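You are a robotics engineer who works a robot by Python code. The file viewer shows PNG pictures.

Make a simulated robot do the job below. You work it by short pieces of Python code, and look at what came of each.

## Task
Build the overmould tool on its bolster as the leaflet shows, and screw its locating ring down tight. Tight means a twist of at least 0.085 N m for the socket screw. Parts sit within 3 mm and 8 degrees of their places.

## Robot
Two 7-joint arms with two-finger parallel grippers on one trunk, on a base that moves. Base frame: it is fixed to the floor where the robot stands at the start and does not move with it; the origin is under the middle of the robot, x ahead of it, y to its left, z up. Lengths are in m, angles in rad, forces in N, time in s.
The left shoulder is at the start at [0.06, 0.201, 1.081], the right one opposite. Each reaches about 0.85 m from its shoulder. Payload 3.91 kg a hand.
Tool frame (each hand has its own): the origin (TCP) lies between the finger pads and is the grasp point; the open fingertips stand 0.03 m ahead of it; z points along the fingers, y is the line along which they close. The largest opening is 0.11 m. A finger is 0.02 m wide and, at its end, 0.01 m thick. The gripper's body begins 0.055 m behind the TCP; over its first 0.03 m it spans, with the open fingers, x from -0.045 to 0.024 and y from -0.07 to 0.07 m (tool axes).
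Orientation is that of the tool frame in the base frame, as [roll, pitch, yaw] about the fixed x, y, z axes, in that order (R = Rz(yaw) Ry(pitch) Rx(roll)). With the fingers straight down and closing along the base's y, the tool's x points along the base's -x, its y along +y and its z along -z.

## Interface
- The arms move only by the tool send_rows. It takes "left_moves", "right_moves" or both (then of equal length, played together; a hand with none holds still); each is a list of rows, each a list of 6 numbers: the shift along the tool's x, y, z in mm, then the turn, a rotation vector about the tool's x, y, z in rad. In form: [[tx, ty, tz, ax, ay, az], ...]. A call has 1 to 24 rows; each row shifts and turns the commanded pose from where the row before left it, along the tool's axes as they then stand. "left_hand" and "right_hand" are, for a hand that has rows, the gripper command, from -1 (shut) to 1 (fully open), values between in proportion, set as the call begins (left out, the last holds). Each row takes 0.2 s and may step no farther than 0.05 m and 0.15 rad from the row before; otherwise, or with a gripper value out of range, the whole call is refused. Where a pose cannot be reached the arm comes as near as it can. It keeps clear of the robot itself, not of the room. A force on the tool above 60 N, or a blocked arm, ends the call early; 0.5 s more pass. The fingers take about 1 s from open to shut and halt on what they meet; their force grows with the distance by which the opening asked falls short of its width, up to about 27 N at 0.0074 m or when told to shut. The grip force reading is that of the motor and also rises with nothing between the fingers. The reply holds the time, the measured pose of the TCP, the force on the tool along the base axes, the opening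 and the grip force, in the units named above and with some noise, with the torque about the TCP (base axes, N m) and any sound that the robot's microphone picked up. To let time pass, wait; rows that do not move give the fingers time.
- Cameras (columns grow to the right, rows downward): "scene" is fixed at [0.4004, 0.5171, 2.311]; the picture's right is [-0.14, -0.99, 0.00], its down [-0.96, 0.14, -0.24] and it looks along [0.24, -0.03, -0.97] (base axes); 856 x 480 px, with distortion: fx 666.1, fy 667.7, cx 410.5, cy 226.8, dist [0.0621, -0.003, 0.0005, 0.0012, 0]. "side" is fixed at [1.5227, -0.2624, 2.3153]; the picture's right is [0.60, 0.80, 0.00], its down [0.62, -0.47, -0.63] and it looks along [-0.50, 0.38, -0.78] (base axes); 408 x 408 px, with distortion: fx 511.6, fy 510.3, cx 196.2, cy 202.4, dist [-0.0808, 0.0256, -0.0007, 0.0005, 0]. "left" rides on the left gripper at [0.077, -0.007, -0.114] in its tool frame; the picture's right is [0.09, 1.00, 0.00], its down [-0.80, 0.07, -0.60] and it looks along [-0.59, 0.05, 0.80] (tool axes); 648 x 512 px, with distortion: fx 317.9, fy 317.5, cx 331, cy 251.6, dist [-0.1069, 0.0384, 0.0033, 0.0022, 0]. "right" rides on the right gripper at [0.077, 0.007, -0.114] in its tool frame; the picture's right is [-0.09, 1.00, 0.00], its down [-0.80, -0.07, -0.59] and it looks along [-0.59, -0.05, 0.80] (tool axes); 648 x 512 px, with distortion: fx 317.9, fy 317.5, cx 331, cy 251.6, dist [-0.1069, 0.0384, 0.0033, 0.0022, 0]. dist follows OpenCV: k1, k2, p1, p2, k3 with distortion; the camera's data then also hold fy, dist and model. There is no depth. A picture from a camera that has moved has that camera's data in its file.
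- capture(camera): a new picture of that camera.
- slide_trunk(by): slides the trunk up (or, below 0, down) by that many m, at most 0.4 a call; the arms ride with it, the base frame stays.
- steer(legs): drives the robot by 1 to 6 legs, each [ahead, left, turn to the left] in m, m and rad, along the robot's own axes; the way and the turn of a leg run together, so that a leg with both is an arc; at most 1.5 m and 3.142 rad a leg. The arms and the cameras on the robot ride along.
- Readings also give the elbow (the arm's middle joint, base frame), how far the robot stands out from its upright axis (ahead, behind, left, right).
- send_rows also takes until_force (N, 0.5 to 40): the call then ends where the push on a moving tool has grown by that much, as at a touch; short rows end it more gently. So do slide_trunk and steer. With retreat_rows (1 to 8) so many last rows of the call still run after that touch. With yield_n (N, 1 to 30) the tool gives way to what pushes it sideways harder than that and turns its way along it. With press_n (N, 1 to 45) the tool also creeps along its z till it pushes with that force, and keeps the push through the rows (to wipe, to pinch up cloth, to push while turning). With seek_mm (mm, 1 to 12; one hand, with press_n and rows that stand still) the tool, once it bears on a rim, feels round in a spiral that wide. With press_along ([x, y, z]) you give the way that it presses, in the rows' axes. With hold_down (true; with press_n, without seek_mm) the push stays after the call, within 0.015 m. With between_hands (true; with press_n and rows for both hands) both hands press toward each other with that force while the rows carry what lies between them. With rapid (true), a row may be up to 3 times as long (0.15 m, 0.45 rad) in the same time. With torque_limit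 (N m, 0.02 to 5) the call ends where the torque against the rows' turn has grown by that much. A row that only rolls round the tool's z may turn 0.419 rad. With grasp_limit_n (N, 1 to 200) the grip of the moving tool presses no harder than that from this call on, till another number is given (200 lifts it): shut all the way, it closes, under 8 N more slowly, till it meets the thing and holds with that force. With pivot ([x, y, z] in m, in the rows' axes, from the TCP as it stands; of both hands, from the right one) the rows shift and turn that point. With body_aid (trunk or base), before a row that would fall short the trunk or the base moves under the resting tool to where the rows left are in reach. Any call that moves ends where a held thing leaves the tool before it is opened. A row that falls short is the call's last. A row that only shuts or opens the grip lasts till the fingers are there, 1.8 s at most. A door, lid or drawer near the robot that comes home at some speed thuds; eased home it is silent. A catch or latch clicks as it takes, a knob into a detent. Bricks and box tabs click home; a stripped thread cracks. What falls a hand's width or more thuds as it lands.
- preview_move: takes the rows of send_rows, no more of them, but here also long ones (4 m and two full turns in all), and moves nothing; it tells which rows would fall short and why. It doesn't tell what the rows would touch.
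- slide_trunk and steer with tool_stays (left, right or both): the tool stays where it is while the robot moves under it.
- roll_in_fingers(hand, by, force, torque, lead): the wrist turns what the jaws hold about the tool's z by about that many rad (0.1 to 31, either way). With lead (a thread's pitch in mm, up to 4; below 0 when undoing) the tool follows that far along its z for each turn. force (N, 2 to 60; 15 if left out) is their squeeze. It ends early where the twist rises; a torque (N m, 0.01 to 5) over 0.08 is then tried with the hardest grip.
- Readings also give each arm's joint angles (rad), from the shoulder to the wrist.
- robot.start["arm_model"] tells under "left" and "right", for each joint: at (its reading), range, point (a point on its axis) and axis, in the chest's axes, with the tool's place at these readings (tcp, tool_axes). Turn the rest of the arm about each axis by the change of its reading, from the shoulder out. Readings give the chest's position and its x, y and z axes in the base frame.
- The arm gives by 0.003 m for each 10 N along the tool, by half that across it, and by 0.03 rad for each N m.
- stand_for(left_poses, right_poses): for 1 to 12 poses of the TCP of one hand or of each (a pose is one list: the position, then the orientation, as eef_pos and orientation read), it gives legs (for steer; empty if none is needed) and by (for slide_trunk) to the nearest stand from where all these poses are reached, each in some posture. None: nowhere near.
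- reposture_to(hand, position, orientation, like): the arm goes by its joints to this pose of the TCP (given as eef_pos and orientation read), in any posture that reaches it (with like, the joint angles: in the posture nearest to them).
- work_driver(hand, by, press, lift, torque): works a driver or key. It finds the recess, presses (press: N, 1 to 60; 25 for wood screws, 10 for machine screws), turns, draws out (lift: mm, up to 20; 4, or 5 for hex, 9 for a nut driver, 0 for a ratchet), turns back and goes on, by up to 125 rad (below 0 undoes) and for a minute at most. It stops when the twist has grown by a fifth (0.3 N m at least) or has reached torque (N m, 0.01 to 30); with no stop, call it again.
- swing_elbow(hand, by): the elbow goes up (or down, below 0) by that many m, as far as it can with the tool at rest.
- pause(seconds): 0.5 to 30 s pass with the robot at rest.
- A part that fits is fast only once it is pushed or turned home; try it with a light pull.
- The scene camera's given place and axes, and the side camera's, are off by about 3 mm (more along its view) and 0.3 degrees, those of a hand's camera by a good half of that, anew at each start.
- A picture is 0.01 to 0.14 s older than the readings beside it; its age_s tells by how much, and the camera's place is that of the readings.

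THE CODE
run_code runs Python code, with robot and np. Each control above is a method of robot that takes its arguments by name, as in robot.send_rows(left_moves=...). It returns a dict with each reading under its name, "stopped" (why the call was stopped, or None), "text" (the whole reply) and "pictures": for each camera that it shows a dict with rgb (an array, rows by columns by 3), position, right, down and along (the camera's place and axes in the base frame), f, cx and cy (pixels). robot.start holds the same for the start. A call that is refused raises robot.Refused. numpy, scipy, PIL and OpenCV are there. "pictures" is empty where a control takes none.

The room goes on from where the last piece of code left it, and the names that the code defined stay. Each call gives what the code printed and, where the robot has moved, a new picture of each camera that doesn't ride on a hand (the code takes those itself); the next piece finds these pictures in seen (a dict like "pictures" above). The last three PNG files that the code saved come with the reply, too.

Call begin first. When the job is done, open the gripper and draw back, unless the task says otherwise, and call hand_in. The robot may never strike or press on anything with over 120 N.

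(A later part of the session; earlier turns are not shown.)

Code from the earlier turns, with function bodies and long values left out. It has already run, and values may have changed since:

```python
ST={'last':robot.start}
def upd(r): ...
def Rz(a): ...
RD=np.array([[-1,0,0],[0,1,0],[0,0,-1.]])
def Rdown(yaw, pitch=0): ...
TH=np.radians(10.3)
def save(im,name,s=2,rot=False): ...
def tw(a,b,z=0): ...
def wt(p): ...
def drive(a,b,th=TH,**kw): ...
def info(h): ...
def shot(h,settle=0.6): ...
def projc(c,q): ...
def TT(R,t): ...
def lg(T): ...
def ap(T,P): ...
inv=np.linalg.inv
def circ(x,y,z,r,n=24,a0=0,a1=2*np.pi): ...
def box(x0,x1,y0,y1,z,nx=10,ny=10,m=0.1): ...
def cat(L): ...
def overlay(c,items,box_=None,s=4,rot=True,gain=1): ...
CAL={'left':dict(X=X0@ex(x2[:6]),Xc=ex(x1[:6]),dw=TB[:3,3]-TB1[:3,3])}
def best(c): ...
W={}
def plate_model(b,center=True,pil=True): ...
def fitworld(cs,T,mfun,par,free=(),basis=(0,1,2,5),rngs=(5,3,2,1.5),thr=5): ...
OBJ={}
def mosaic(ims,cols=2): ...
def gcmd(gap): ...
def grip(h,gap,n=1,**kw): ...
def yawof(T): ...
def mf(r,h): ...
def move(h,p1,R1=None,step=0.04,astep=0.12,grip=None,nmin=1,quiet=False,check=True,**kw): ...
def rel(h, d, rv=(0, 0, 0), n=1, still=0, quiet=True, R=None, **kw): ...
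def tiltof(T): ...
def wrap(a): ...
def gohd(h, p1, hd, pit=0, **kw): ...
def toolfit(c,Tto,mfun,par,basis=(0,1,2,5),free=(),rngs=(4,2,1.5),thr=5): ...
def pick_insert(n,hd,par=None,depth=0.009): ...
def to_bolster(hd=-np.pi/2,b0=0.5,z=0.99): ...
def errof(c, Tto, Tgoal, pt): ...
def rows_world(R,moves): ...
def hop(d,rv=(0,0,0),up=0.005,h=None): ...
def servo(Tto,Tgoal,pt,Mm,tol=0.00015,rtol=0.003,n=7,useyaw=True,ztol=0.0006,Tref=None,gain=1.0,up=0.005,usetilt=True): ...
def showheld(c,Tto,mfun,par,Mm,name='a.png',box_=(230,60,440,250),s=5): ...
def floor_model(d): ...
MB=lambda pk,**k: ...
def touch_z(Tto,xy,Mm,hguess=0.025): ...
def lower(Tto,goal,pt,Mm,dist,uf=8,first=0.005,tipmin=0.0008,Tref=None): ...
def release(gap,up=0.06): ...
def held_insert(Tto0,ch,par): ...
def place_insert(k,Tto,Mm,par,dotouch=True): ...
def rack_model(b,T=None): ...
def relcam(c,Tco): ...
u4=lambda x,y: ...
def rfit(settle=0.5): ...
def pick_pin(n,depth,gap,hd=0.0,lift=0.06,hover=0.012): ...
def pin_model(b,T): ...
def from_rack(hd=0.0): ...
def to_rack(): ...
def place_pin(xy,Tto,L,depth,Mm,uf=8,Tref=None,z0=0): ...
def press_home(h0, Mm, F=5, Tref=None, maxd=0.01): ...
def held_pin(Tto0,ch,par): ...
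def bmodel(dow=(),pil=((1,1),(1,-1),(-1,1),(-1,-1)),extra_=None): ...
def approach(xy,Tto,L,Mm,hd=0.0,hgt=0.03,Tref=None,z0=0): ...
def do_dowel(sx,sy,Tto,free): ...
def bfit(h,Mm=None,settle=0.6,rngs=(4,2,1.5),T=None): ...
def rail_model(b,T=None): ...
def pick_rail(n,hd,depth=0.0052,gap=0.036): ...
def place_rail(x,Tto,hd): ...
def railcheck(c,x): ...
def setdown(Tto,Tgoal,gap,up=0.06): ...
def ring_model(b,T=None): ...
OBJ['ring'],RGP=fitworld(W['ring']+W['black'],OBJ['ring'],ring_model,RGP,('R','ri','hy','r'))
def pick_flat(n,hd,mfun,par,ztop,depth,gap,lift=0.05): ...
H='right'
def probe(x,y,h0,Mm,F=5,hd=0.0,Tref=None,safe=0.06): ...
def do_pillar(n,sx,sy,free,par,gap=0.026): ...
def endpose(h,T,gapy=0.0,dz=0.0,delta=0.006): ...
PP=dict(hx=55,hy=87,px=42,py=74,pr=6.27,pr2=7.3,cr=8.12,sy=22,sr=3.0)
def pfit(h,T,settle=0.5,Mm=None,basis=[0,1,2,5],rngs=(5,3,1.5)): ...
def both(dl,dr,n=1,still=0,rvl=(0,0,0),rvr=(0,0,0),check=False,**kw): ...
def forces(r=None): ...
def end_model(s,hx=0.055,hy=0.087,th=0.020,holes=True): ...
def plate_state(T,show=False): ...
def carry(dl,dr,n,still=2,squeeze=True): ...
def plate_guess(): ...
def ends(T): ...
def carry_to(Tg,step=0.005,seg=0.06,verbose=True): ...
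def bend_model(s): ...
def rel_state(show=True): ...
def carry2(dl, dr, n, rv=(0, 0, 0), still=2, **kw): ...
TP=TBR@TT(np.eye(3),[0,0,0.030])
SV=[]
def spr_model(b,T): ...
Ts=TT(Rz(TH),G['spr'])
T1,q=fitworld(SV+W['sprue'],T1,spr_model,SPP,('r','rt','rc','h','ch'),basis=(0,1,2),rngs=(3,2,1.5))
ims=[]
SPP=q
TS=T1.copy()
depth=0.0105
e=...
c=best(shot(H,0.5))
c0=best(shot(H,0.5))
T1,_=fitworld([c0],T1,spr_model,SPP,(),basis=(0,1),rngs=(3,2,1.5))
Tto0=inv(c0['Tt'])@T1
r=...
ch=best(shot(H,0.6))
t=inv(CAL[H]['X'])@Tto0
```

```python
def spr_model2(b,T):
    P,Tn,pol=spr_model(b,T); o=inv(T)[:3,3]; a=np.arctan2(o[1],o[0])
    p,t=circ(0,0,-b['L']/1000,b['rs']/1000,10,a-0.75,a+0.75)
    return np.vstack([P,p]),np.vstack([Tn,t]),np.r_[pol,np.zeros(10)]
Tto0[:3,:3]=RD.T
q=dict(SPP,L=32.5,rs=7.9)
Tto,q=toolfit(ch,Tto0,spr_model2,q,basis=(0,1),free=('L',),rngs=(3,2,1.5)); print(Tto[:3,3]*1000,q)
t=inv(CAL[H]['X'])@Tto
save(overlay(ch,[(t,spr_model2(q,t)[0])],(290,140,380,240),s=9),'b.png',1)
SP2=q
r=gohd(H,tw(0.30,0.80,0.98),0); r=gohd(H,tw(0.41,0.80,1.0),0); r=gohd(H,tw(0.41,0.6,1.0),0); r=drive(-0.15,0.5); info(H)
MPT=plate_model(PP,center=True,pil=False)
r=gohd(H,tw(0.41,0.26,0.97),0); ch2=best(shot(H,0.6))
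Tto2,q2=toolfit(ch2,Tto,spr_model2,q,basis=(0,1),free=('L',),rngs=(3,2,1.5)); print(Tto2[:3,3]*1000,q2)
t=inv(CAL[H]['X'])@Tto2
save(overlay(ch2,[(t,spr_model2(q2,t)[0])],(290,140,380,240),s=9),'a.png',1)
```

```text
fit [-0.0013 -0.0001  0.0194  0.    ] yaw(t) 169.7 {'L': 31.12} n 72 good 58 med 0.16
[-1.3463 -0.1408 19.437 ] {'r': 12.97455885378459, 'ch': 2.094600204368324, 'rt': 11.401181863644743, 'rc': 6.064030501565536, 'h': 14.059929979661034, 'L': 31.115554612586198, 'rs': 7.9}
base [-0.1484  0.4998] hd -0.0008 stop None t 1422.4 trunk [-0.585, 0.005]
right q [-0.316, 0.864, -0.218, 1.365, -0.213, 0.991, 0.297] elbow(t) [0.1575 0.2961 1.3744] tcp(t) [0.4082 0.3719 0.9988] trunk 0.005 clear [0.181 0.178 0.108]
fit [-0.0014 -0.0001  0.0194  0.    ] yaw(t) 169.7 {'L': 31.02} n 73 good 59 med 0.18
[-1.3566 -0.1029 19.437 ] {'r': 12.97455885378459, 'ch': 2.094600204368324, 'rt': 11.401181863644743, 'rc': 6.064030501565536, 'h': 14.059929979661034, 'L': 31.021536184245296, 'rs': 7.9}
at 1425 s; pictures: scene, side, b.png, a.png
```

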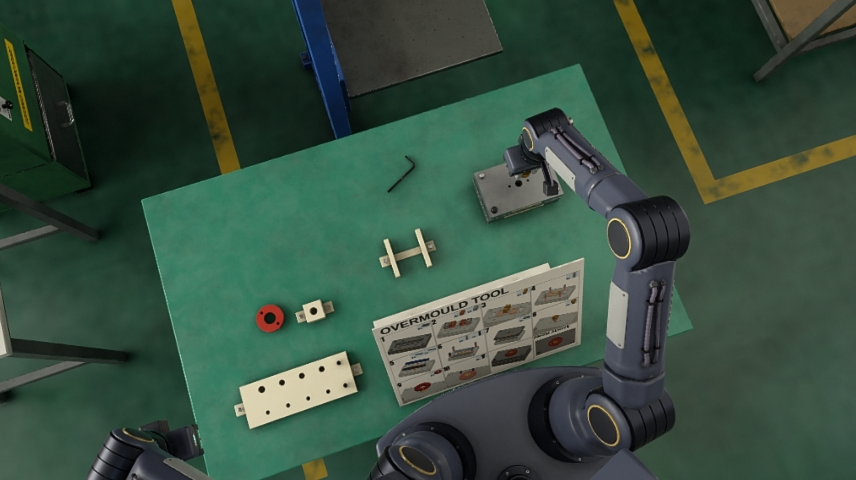

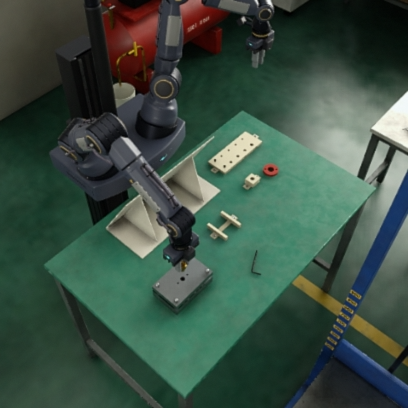

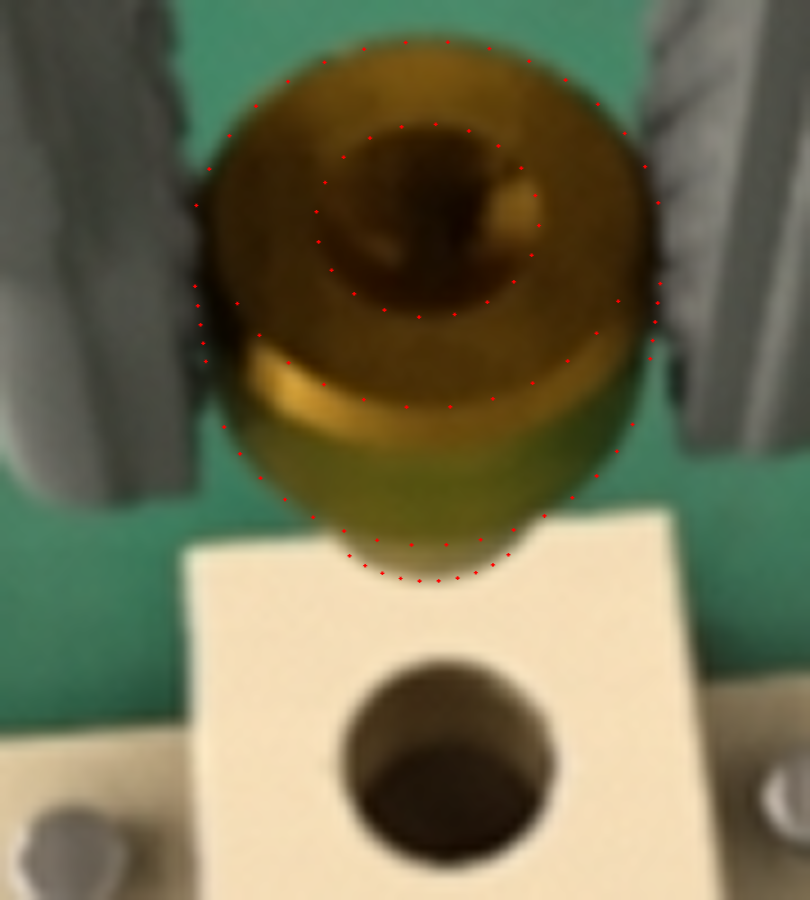

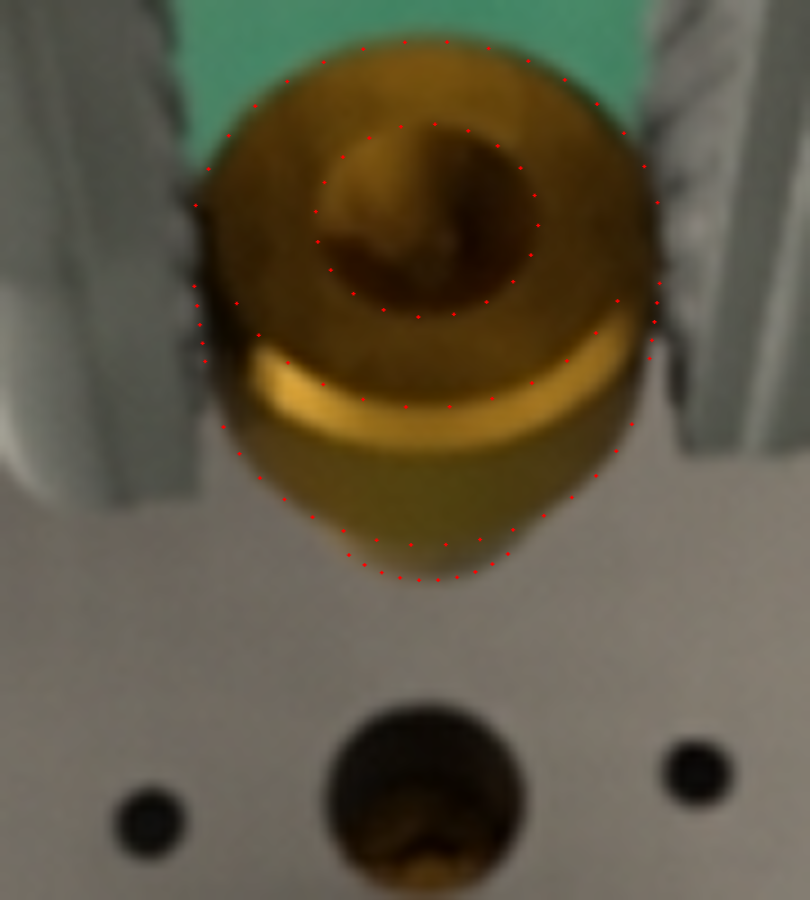

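```python
def pm(center=False,screws=(1,-1)):
    b={k:v/1000 for k,v in PP.items()}
    L=[box(-b['hx'],b['hx'],-b['hy'],b['hy'],0,24,36,0.03)]; pol=[np.zeros(120)]
    if center: L.append(circ(0,0,0,b['cr'],24)); pol.append(np.ones(24))
    for s in screws: L.append(circ(0,s*b['sy'],0,b['sr'],16)); pol.append(np.ones(16))
    return cat(L)+(np.concatenate(pol),)
MPS=pm(); Tto=Tto2; L=0.033
approach((0,0),Tto,L,MPS,hd=0.0,hgt=0.025,Tref=TP)
goal=TT(np.eye(3),[0,0,L+0.002]); pt=np.array([0,0,-L])
c=bfit(H,MPS,T=TP); goal[:3,:3]=Rz(yawof(c['Tbt']@Tto))
c,e=servo(Tto,goal,pt,MPS,tol=0.0003,rtol=0.01,n=8,gain=0.6,ztol=0.001,useyaw=False,Tref=TP)
t=inv(CAL[H]['X'])@Tto
save(overlay(c,[(c['Tcb'],MPT[0]),(t,spr_model2(q2,t)[0])],(130,60,520,400),s=2.5),'a.png',1)
```

```text
approach (136, 131, 0.077) [-0.9  0.5 19. ]
0 (137, 134, 0.069) e mm [-0.7  -0.49  6.2 ] rot [-0.0072 -0.0048  0.    ]
1 (128, 124, 0.088) e mm [ 0.74  0.07 -0.65] rot [-0.0006 -0.0068  0.    ]
2 (123, 120, 0.079) e mm [-0.44 -0.81  0.08] rot [0.0016 0.0032 0.    ]
3 (124, 121, 0.08) e mm [-0.01  0.04 -0.16] rot [0.0014 0.0029 0.    ]
at 1435 s; pictures: scene, side, a.png
```

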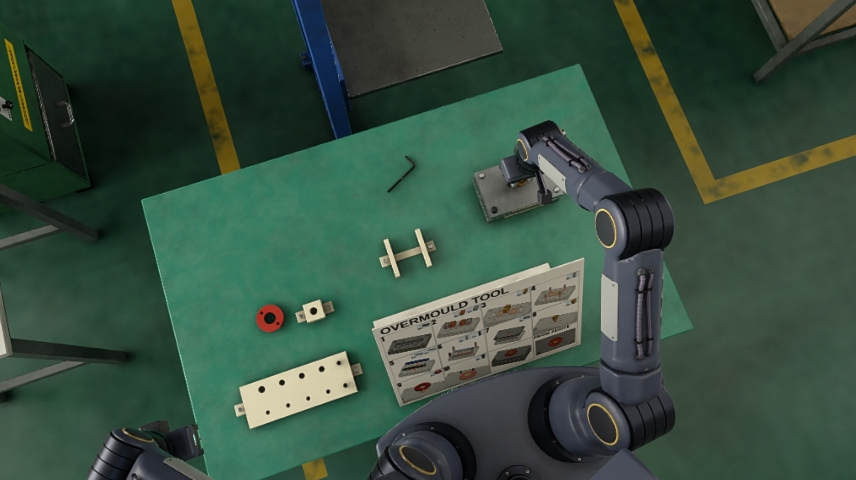

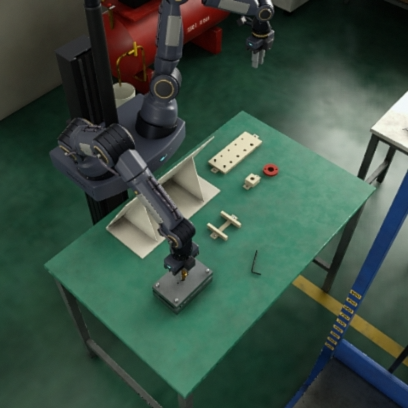

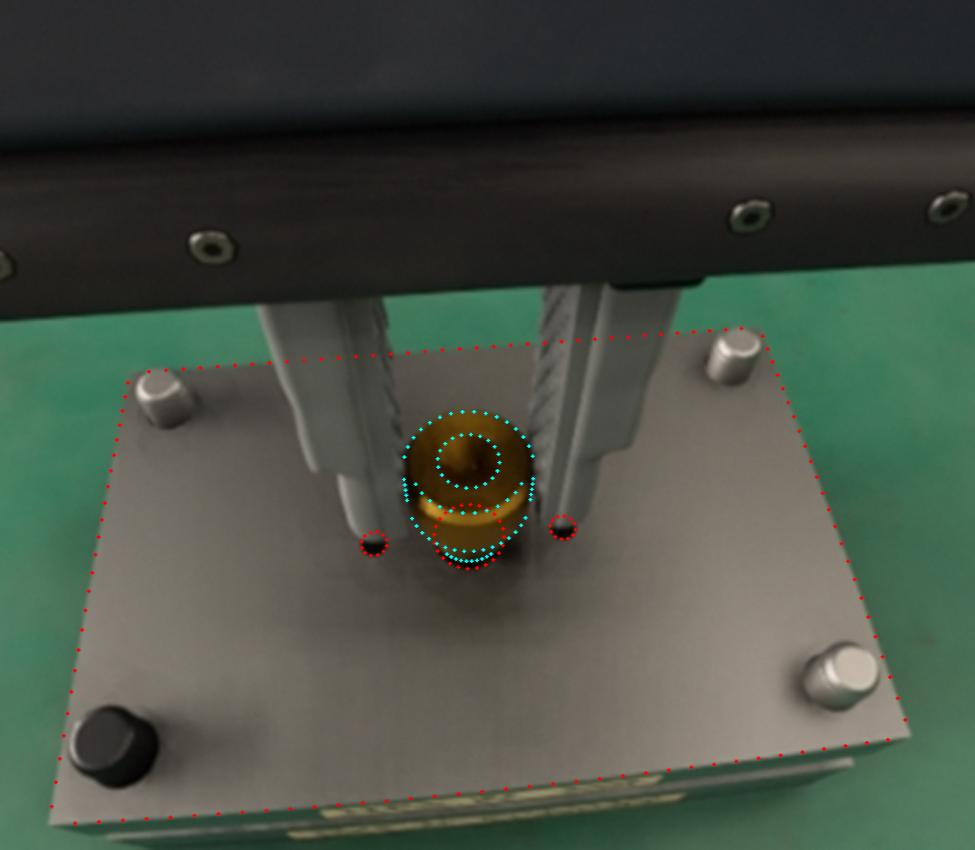

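```python
MPB=pm(screws=())
c,e,ok=lower(Tto,goal,pt,MPB,0.002+0.019+0.0015,uf=8,first=0.006,Tref=TP); print(ok)
print('bush top',(ap(c['Tbt']@Tto,[0,0,0])*1000).round(2))
t=inv(CAL[H]['X'])@Tto
save(overlay(c,[(c['Tcb'],MPB[0]),(t,spr_model(q2,t)[0])],(130,60,520,400),s=2.5),'a.png',1)
```

```text
first [ 0.07 -0.14 -0.54] [ 0.09 -0.   -6.39] [ 0.0016  0.0033 -0.0006]
second [-0.04 -0.35 -0.94] [  0.1   -0.23 -21.64] [ 0.0014  0.0033 -0.0011] tip 2.8
True
bush top [ 0.2  -0.28 13.36]
at 1442 s; pictures: scene, side, a.png
```

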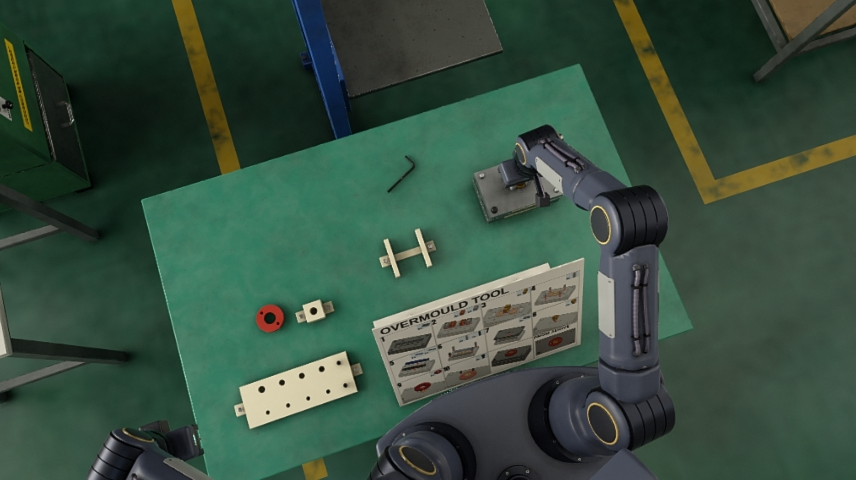

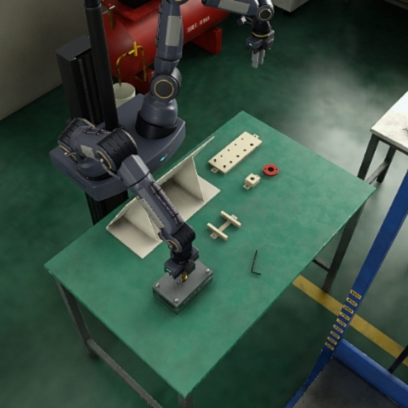

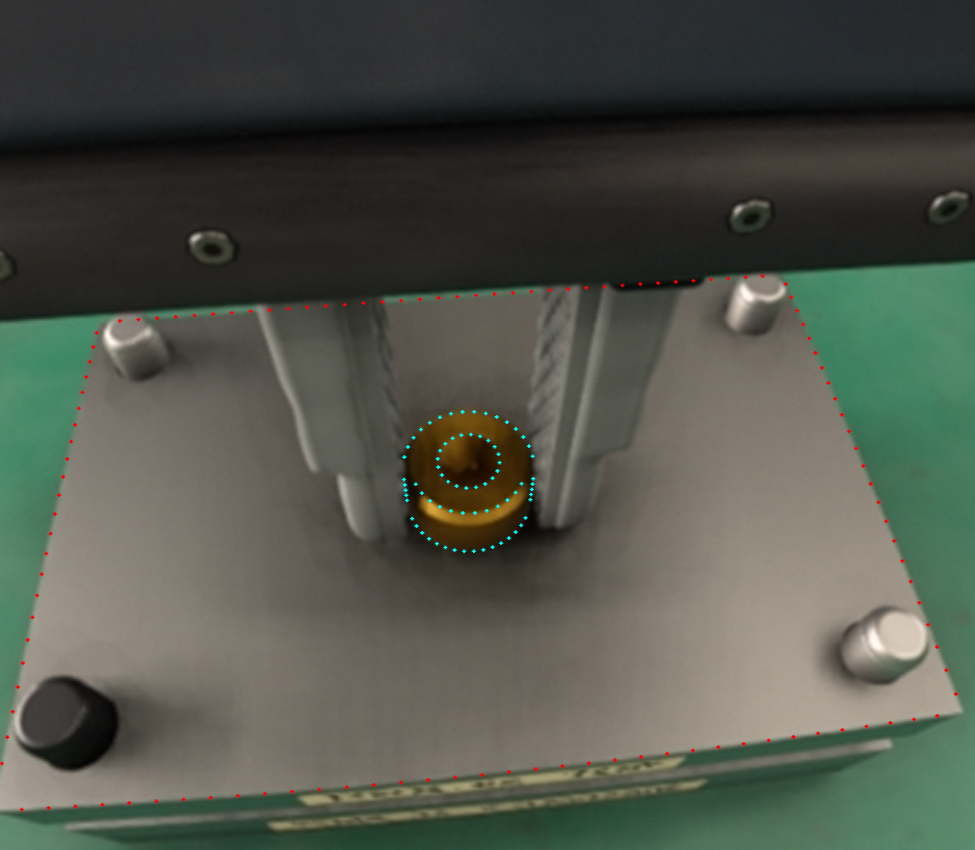

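```python
r=rel(H,[0,0,-0.0022],n=8,until_force=6,yield_n=2); r=upd(robot.pause(seconds=0.6))
c=bfit(H,MPB,T=TP); print(mf(r,H),'bush top',(ap(c['Tbt']@Tto,[0,0,0])*1000).round(2),'tip',c['Tbt'][2,3]*1000-30)
```

```text
[0.4  0.06 2.01] bush top [ 0.46  0.04 13.33] tip 2.7673144580421507
at 1446 s; pictures: scene, side
```

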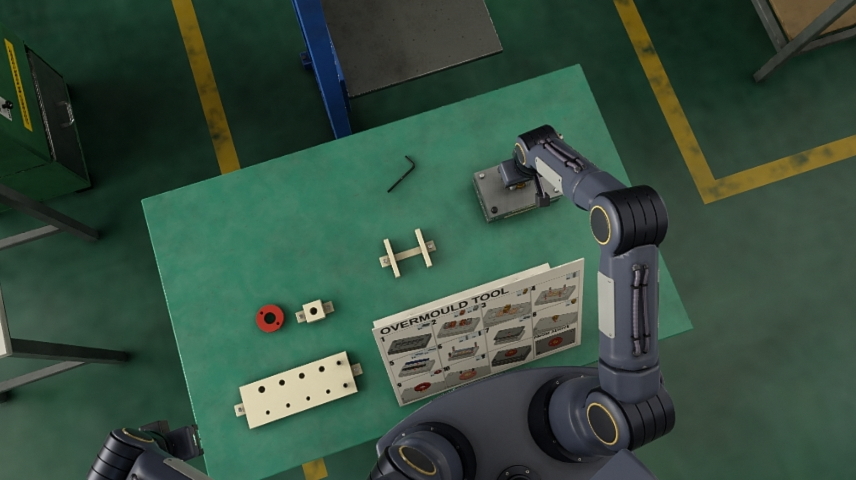

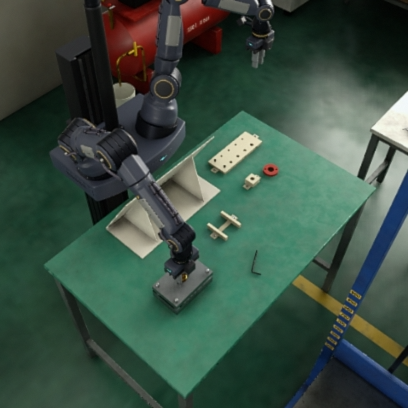

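```python
release(0.036,up=0.025)
c=bfit(H,MPS,T=TP); Tb=inv(c['Tcb']); 
cc=dict(c); cc['T']=Tb
T1,q=fitworld([cc],TT(np.eye(3),[0,0,0.014]),spr_model,SPP,(),basis=(0,1,2),rngs=(3,2,1.5)); print(T1[:3,3]*1000)
t=c['Tcb']@T1
save(overlay(c,[(c['Tcb'],MPS[0]),(t,spr_model(SPP,t)[0])],(250,140,420,300),s=5),'a.png',1)
c=press_home(0.014,MPB,F=8,Tref=TP)
```

```text
right t 1446.3 pos [0.8121, 0.2153, 0.8912] ori [3.141, -0.003, -2.961] F [-0.3, 0.4, 0.4] T [-0.01, 0.03, -0.02] gap 0.0358 gf 0.2  
fit [0.0002 0.0001 0.0138 0.    ] yaw(t) -10.3 {} n 67 good 56 med 0.23
[ 0.1596  0.064  13.7593]
  >> stopped in row 12 (right hand): the force on the tool changed by as much as was asked; the commanded pose now lies on the row's line, as far along as the tool got
pressed [-1.15 -0.22  6.11] top at 13.77 (106, 101, 0.081)
at 1457 s; pictures: scene, side, a.png
```

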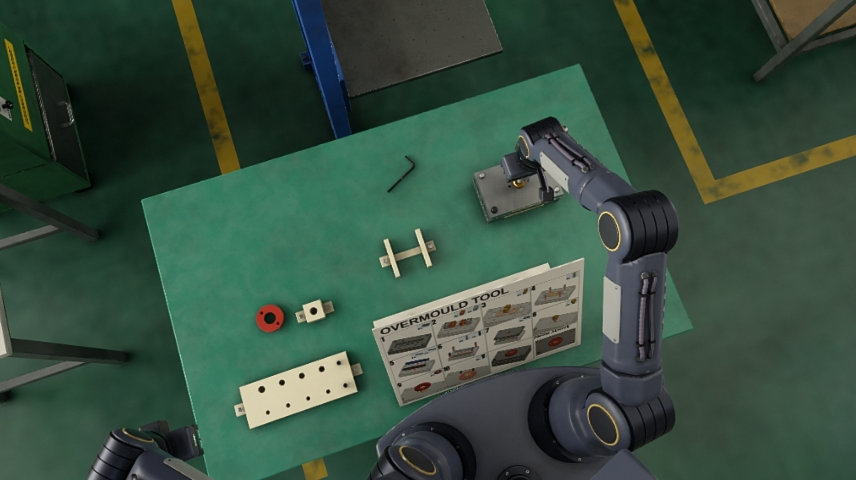

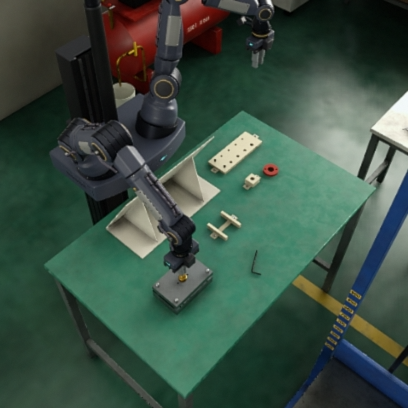

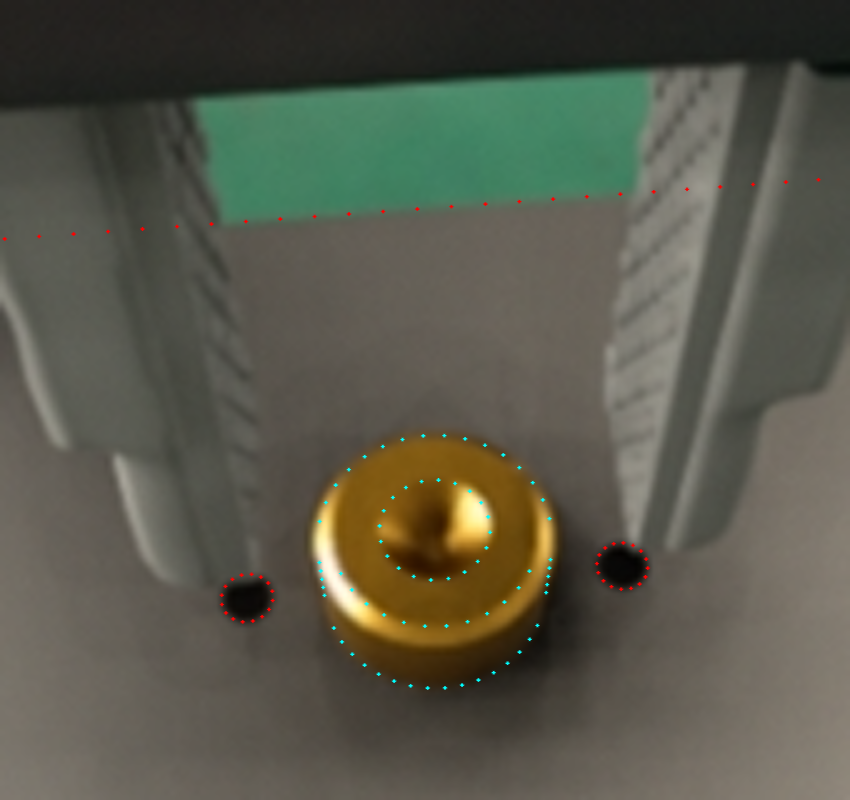

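```python
r=gohd(H,tw(0.41,0.26,0.97),0); r=gohd(H,tw(0.41,0.38,1.0),0); r=drive(-0.15,0.72)
r=gohd(H,tw(0.41,0.80,1.0),0)
hd=wrap(yawof(OBJ['ring'])-np.pi/2-TH); print(hd, wt(OBJ['ring'][:3,3]))
if abs(hd)>np.pi/2: OBJ['ring']=OBJ['ring']@TT(Rz(np.pi),[0,0,0]); hd=wrap(yawof(OBJ['ring'])-np.pi/2-TH)
T=OBJ['ring'].copy(); T[2,3]=0.81
r=gohd(H,T[:3,3]+[0,0,0.13],hd,grip=gcmd(0.08)); r=gohd(H,T[:3,3]+[0,0,0.06],hd); info(H)
c=best(shot(H,0.6)); T1,q=fitworld([c],T,ring_model,RGP,(),basis=(0,1,2,5),rngs=(5,3,1.5))
save(overlay(c,[(inv(c['T'])@T1,ring_model(RGP)[0])],(220,100,450,310),s=4),'a.png',1)
```

```text
base [-0.15    0.7194] hd -0.0008 stop None t 1460.6 trunk [-0.585, 0.005]
0.6981317007977319 [0.3   0.885 0.81 ]
right q [-0.714, 1.356, -0.033, 1.196, -0.311, 0.838, 0.241] elbow(t) [0.1591 0.6968 1.284 ] tcp(t) [0.2998 0.8858 0.8687] trunk 0.005 clear [0.139 0.115 0.155]
fit [0.5945 0.8097 0.8089 2.4533] yaw(t) 130.3 {} n 128 good 128 med 0.07
at 1465 s; pictures: scene, side, a.png
```

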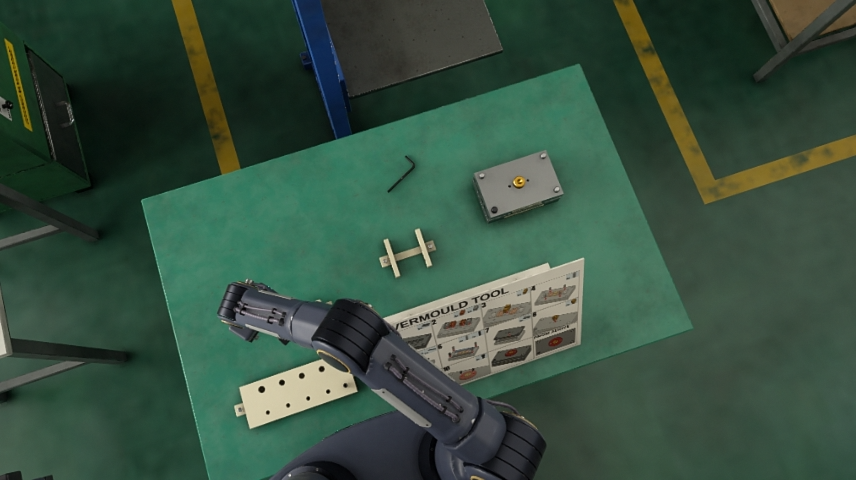

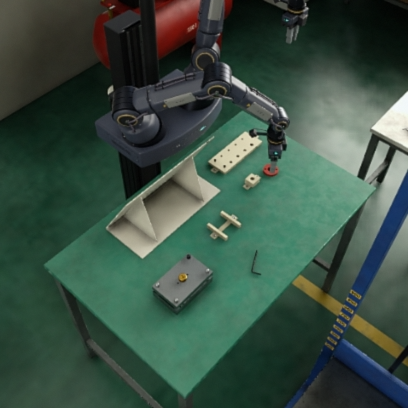

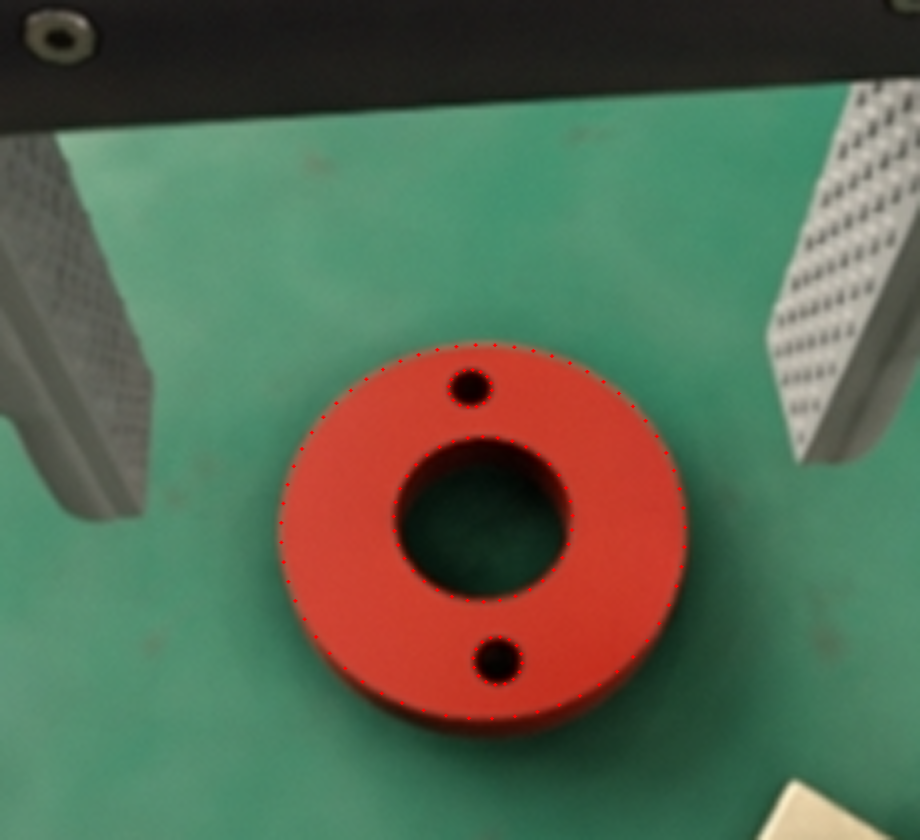

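```python
OBJ['ring']=T1.copy()
T2,T3,c=pick_flat('ring',hd,ring_model,RGP,0.81,0.007,0.08)
```

```text
fit [0.595  0.8096 0.8097 2.4541] yaw(t) 130.3 {} n 128 good 128 med 0.07
offset mm [-1.0286  0.4073 -9.6585] yaw 0.004483954339927099
fit [0.595  0.8092 0.8109 2.454 ] yaw(t) 130.3 {} n 128 good 128 med 0.09
offset mm [-1.4268 -0.1787 -9.8916] yaw 0.003941301104793293
fit [0.595  0.8092 0.8095 2.453 ] yaw(t) 130.2 {} n 128 good 128 med 0.07
offset mm [ 0.4731 -0.3189 -9.176 ] yaw 0.0033222042444460698
right t 1474.7 pos [0.5945, 0.8092, 0.832] ori [3.14, -0.004, -2.264] F [-0.2, 0.0, -0.3] T [0.02, -0.02, -0.02] gap 0.0593 gf 26.9  
right t 1476.6 pos [0.5954, 0.81, 0.8827] ori [3.14, -0.004, -2.264] F [0.5, -0.1, -2.2] T [-0.03, 0.02, -0.04] gap 0.0593 gf 27.4  
fit [ 0.     -0.0001  0.0228  0.    ] yaw(t) 79.5 {} n 119 good 101 med 0.09
fit [ 0.0001 -0.0001  0.0227 -0.0021] yaw(t) 79.5 {} n 120 good 102 med 0.1
held [ 0.0374 -0.0801 22.7601] [ 0.069  -0.0586 22.6917] [0.0017 0.0036 0.0039]
at 1477 s; pictures: scene, side, a.png
```

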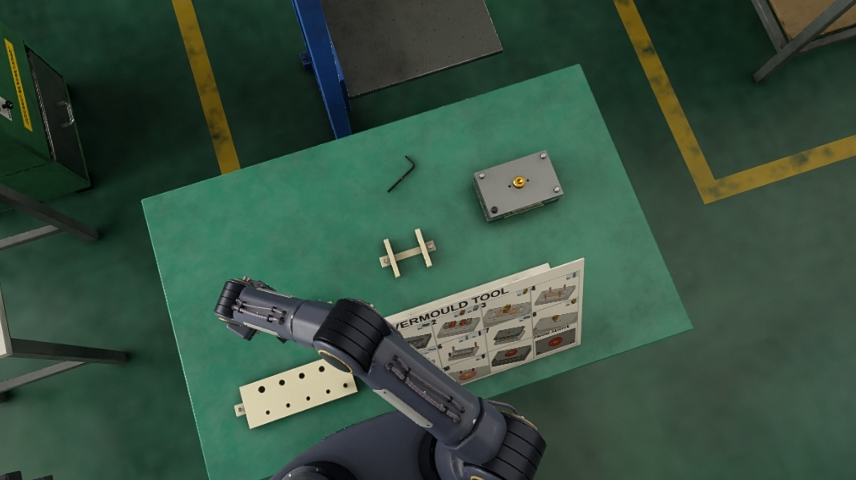

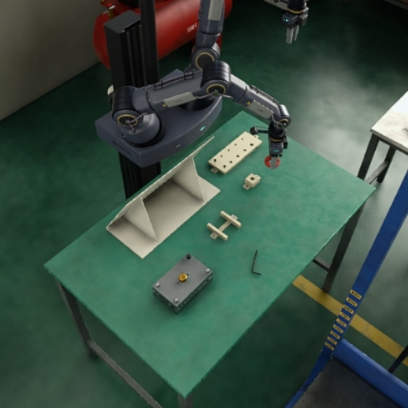

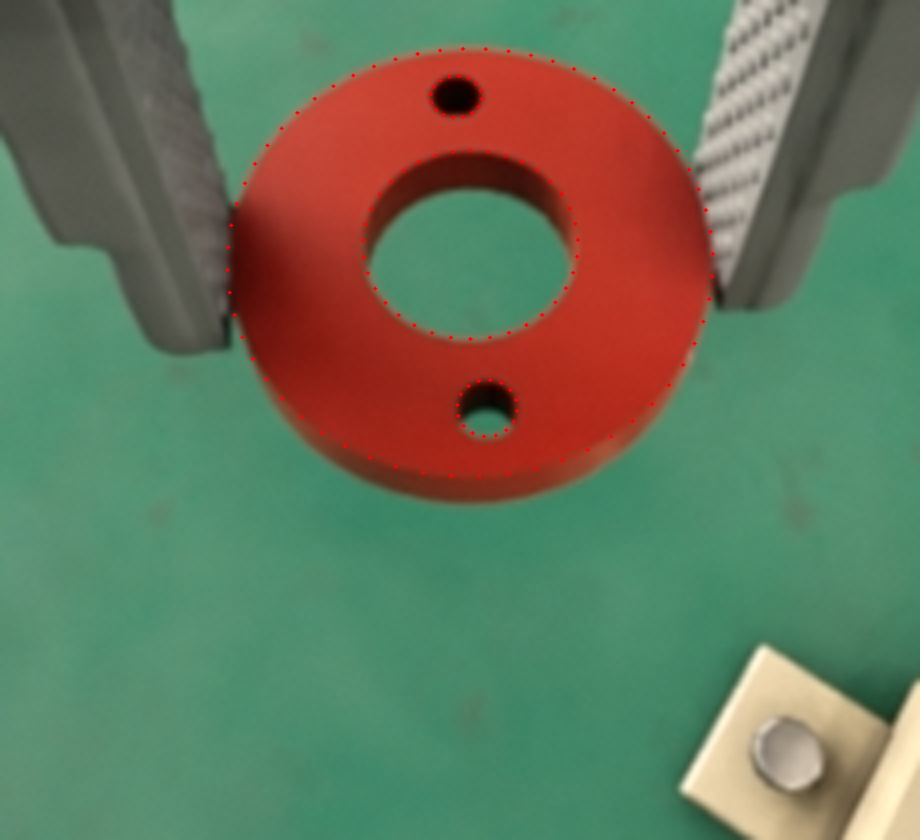

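```python
Tto=T2.copy()
r=gohd(H,tw(0.30,0.885,0.98),hd); r=gohd(H,tw(0.41,0.80,1.0),0); r=gohd(H,tw(0.41,0.6,1.0),-np.pi/2); r=drive(-0.15,0.5); info(H)
approach((0,0),Tto,0.010,MPB,hd=-np.pi/2,hgt=0.04,Tref=TP,z0=0.014)
ch=best(shot(H,0.5)); Tto,q=toolfit(ch,Tto,ring_model,RGP,basis=(0,1,2,5)); print(Tto[:3,3]*1000)
c=bfit(H,MPB,T=TP); y0=yawof(c['Tbt']@Tto); print(y0)
goal=TT(Rz(0 if abs(y0)<1 else np.pi),[0,0,0.014+0.010+0.001]); pt=np.array([0,0,-0.010])
c,e=servo(Tto,goal,pt,MPB,tol=0.0003,rtol=0.006,n=8,gain=0.6,ztol=0.001,Tref=TP)
t=inv(CAL[H]['X'])@Tto
save(overlay(c,[(c['Tcb'],MPS[0]),(t,ring_model(RGP)[0])],(130,60,520,460),s=2.5),'a.png',1)
```

```text
base [-0.1512  0.5004] hd -0.0008 stop None t 1485.3 trunk [-0.585, 0.005]
right q [-0.524, 0.949, -0.567, 1.333, 0.131, 1.005, 1.648] elbow(t) [0.1474 0.3616 1.3751] tcp(t) [0.4091 0.3833 0.9989] trunk 0.005 clear [0.184 0.177 0.121]
approach (90, 85, 0.073) [ 0.7 -1.4 31.9]
fit [ 0.0001 -0.0001  0.0228  0.    ] yaw(t) 79.5 {} n 126 good 113 med 0.12
[ 0.0988 -0.0708 22.7829]
-0.004453937515182007
0 (65, 62, 0.057) e mm [ 0.2  -0.12  6.34] rot [ 0.0019 -0.0008 -0.0044]
1 (61, 56, 0.067) e mm [-0.29 -0.77  0.68] rot [ 0.0021 -0.0002  0.0037]
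2 (63, 57, 0.075) e mm [ 0.05  0.13 -0.01] rot [0.002  0.0002 0.004 ]
at 1495 s; pictures: scene, side, a.png
```

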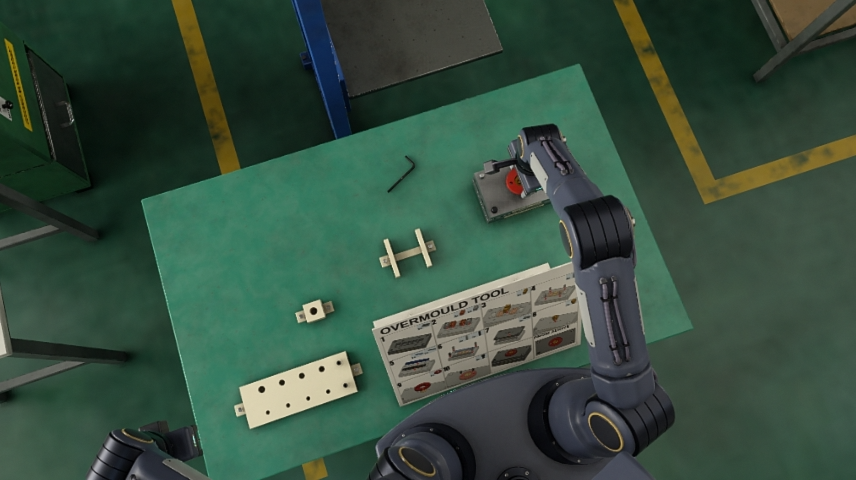

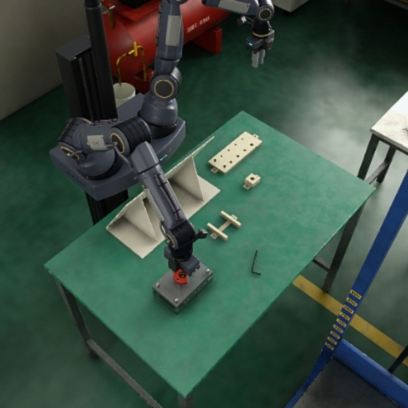

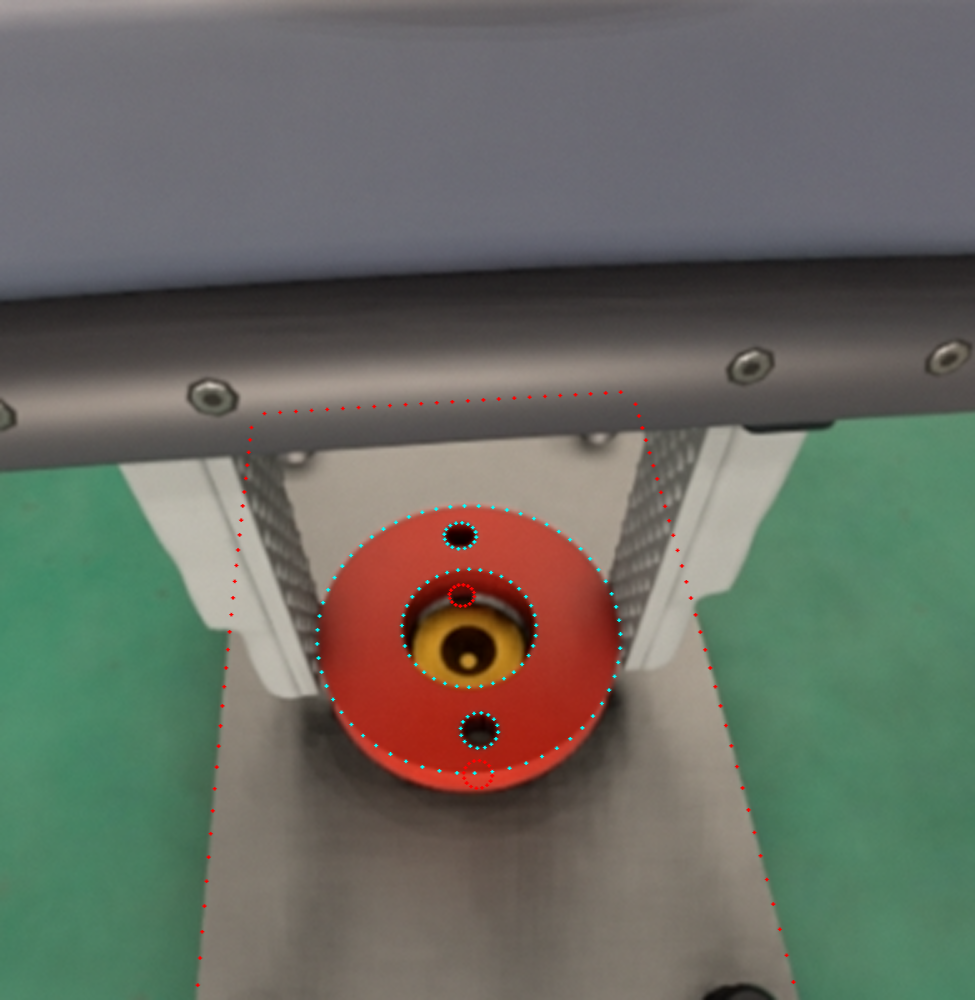

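```python
def cone_model(b,T=None):
    P,Tn=circ(0,0,0,b['rc']/1000,24); return P,Tn,np.zeros(24)
cc=dict(c); cc['T']=inv(c['Tcb']); T1,_=fitworld([cc],TT(np.eye(3),[0,0,0.0138]),cone_model,SPP,(),basis=(0,1),rngs=(3,2,1.5))
if np.abs(T1[:2,3]).max()<0.0006:
    c,e,ok=lower(Tto,goal,pt,MPB,0.015+0.002,uf=8,first=0.005,Tref=TP); print(ok)
    r=upd(robot.pause(seconds=0.6)); print(mf(r,H),'ring top',(ap(c['Tbt']@Tto,[0,0,0])*1000).round(2),lg(inv(goal)@c['Tbt']@Tto)[3:])
    t=inv(CAL[H]['X'])@Tto
    save(overlay(c,[(c['Tcb'],MPS[0]),(t,ring_model(RGP)[0])],(130,0,520,360),s=2.5),'a.png',1)
```

```text
fit [ 0.0002 -0.0001  0.0138  0.    ] yaw(t) -10.3 {} n 24 good 24 med 0.06
first [-0.12 -0.01 -1.91] [ 0.11 -0.03 -4.99] [ 0.0014 -0.0005  0.0034]
second [-1.35 -0.3   3.84] [  0.39   0.2  -14.89] [ 0.0019 -0.0017  0.004 ] tip 2.89
True
[-0.91 -0.16  4.27] ring top [ 0.38  0.18 10.11] [ 0.0019 -0.0017  0.004 ]
at 1501 s; pictures: scene, side, a.png
```

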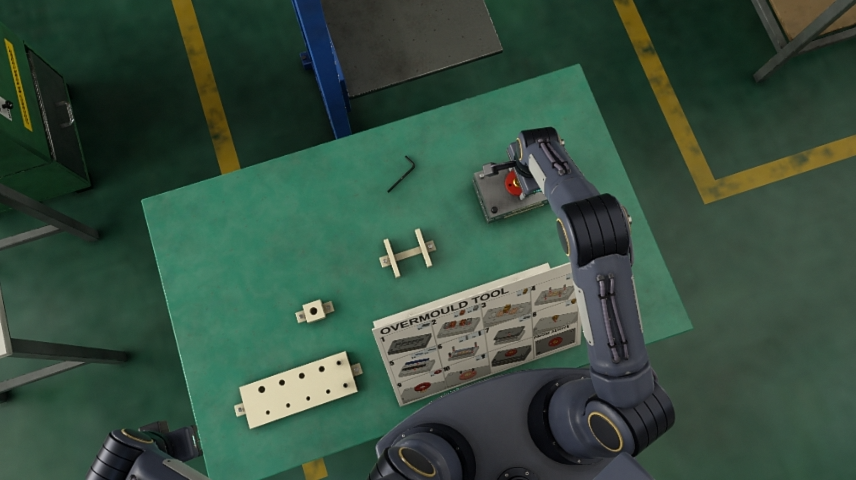

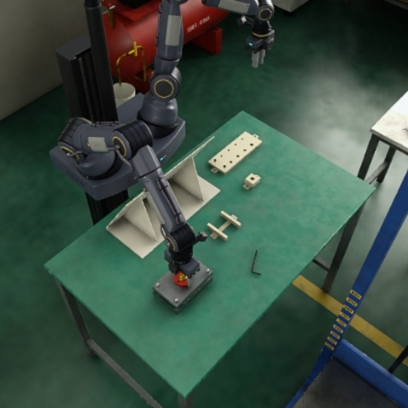

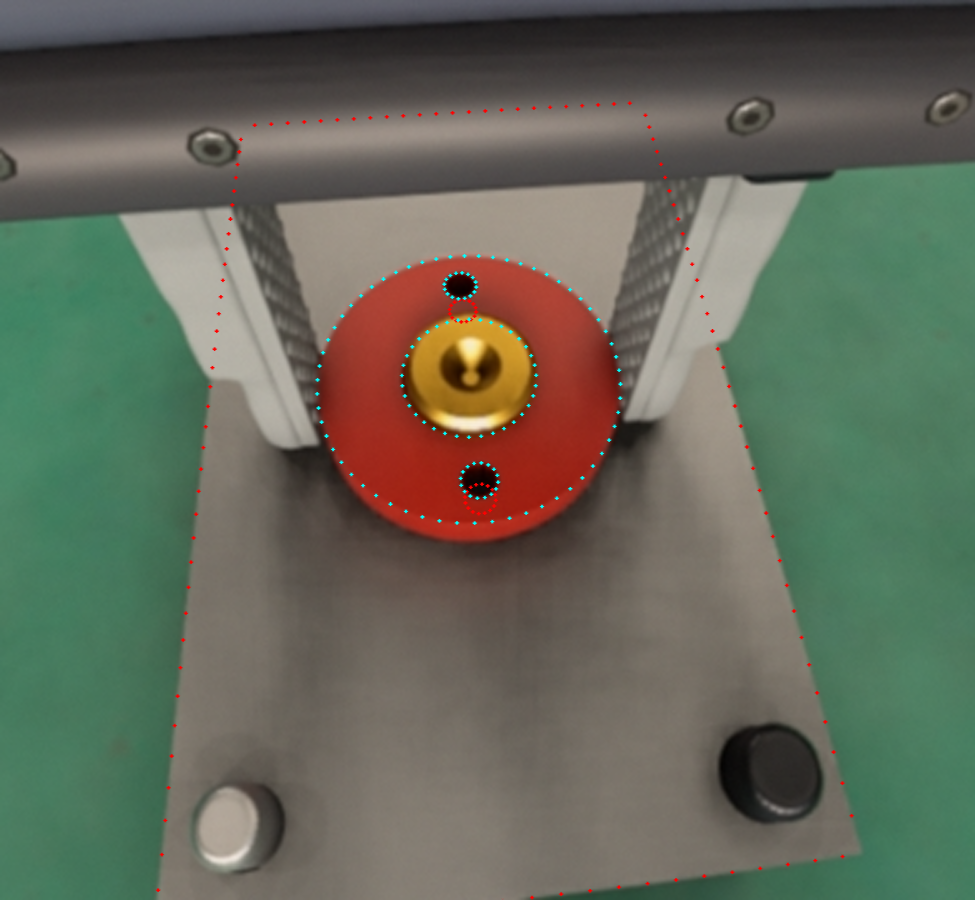

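```python
goal2=goal.copy(); goal2[2,3]=0.0108
r=rel(H,[0,0,0.0025],n=3)
for i in range(5):
    c=bfit(H,MPB,T=TP); e,er=errof(c,Tto,goal2,pt); print(c['st'],(e*1000).round(2),er.round(4),mf(ST['last'],H))
    if np.abs(e[:2]).max()<0.00016: break
    hop(TP[:3,:3]@np.r_[-e[:2]*0.6,-e[2]*0.5],up=0.003)
r=rel(H,[0,0,-e[2]-0.002],n=6,until_force=5)
c=bfit(H,MPB,T=TP); e,er=errof(c,Tto,goal2,pt); print(c['st'],(e*1000).round(2),er.round(4),mf(ST['last'],H))
```

```text
(71, 55, 0.089) [-0.43  0.77 -0.68] [ 0.0012 -0.0018  0.0038] [ 1.24 -0.92 -0.3 ]
(67, 53, 0.082) [ 0.13 -0.12  0.48] [ 0.0013 -0.0005  0.0033] [ 0.04 -0.06 -1.71]
(72, 55, 0.074) [ 0.64  0.27 -0.65] [ 0.0026 -0.0004  0.0046] [-2.77 -0.32  1.67]
at 1507 s; pictures: scene, side
```

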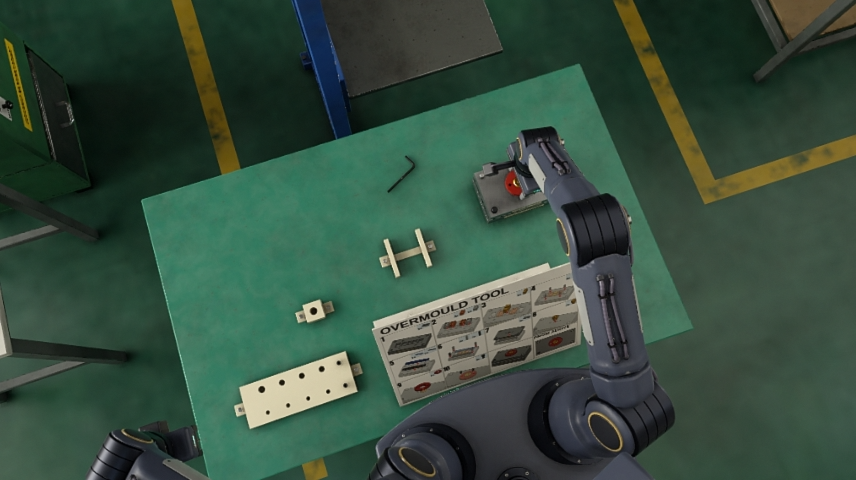

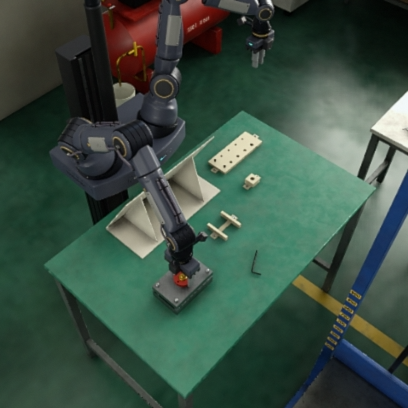

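```python
goal2[2,3]=0.0103
r=rel(H,[0,0,0.002],n=3)
for i in range(8):
    c=bfit(H,MPB,T=TP); e,er=errof(c,Tto,goal2,pt); print(c['st'],(e*1000).round(2),er.round(4),mf(ST['last'],H))
    if np.abs(e[:2]).max()<0.0002 and e[2]<0.0003 or i==7: break
    hop(TP[:3,:3]@np.r_[-e[:2]*0.6,-e[2]*0.7],up=0.003)
```

```text
(74, 55, 0.077) [ 0.41  0.15 -0.18] [ 0.0015 -0.0008  0.0042] [ 0.32 -0.65 -1.53]
(74, 57, 0.063) [ 0.33  0.35 -0.04] [ 0.0015 -0.0005  0.0043] [-0.34 -0.17 -1.33]
(72, 52, 0.083) [ 0.13 -0.46 -0.14] [ 0.0015 -0.0004  0.0043] [ 0.14  0.08 -1.18]
(64, 50, 0.063) [-0.02 -0.5   0.42] [ 0.0029 -0.001   0.0036] [-0.26  0.55 -1.84]
(73, 57, 0.089) [-0.28  0.07  1.04] [ 0.0016 -0.0009  0.0038] [ 0.05  0.28 -1.72]
(68, 56, 0.077) [ 0.08  0.22 -0.06] [ 0.0012 -0.0002  0.0045] [-0.05  0.22 -1.79]
(70, 53, 0.094) [ 0.57 -0.28 -0.01] [0.0028 0.0004 0.0043] [-0.85  0.44 -1.84]
(71, 58, 0.094) [-0.17  0.67 -0.16] [ 0.0002 -0.0011  0.0043] [ 0.34  0.17 -1.21]
at 1523 s; pictures: scene, side
```

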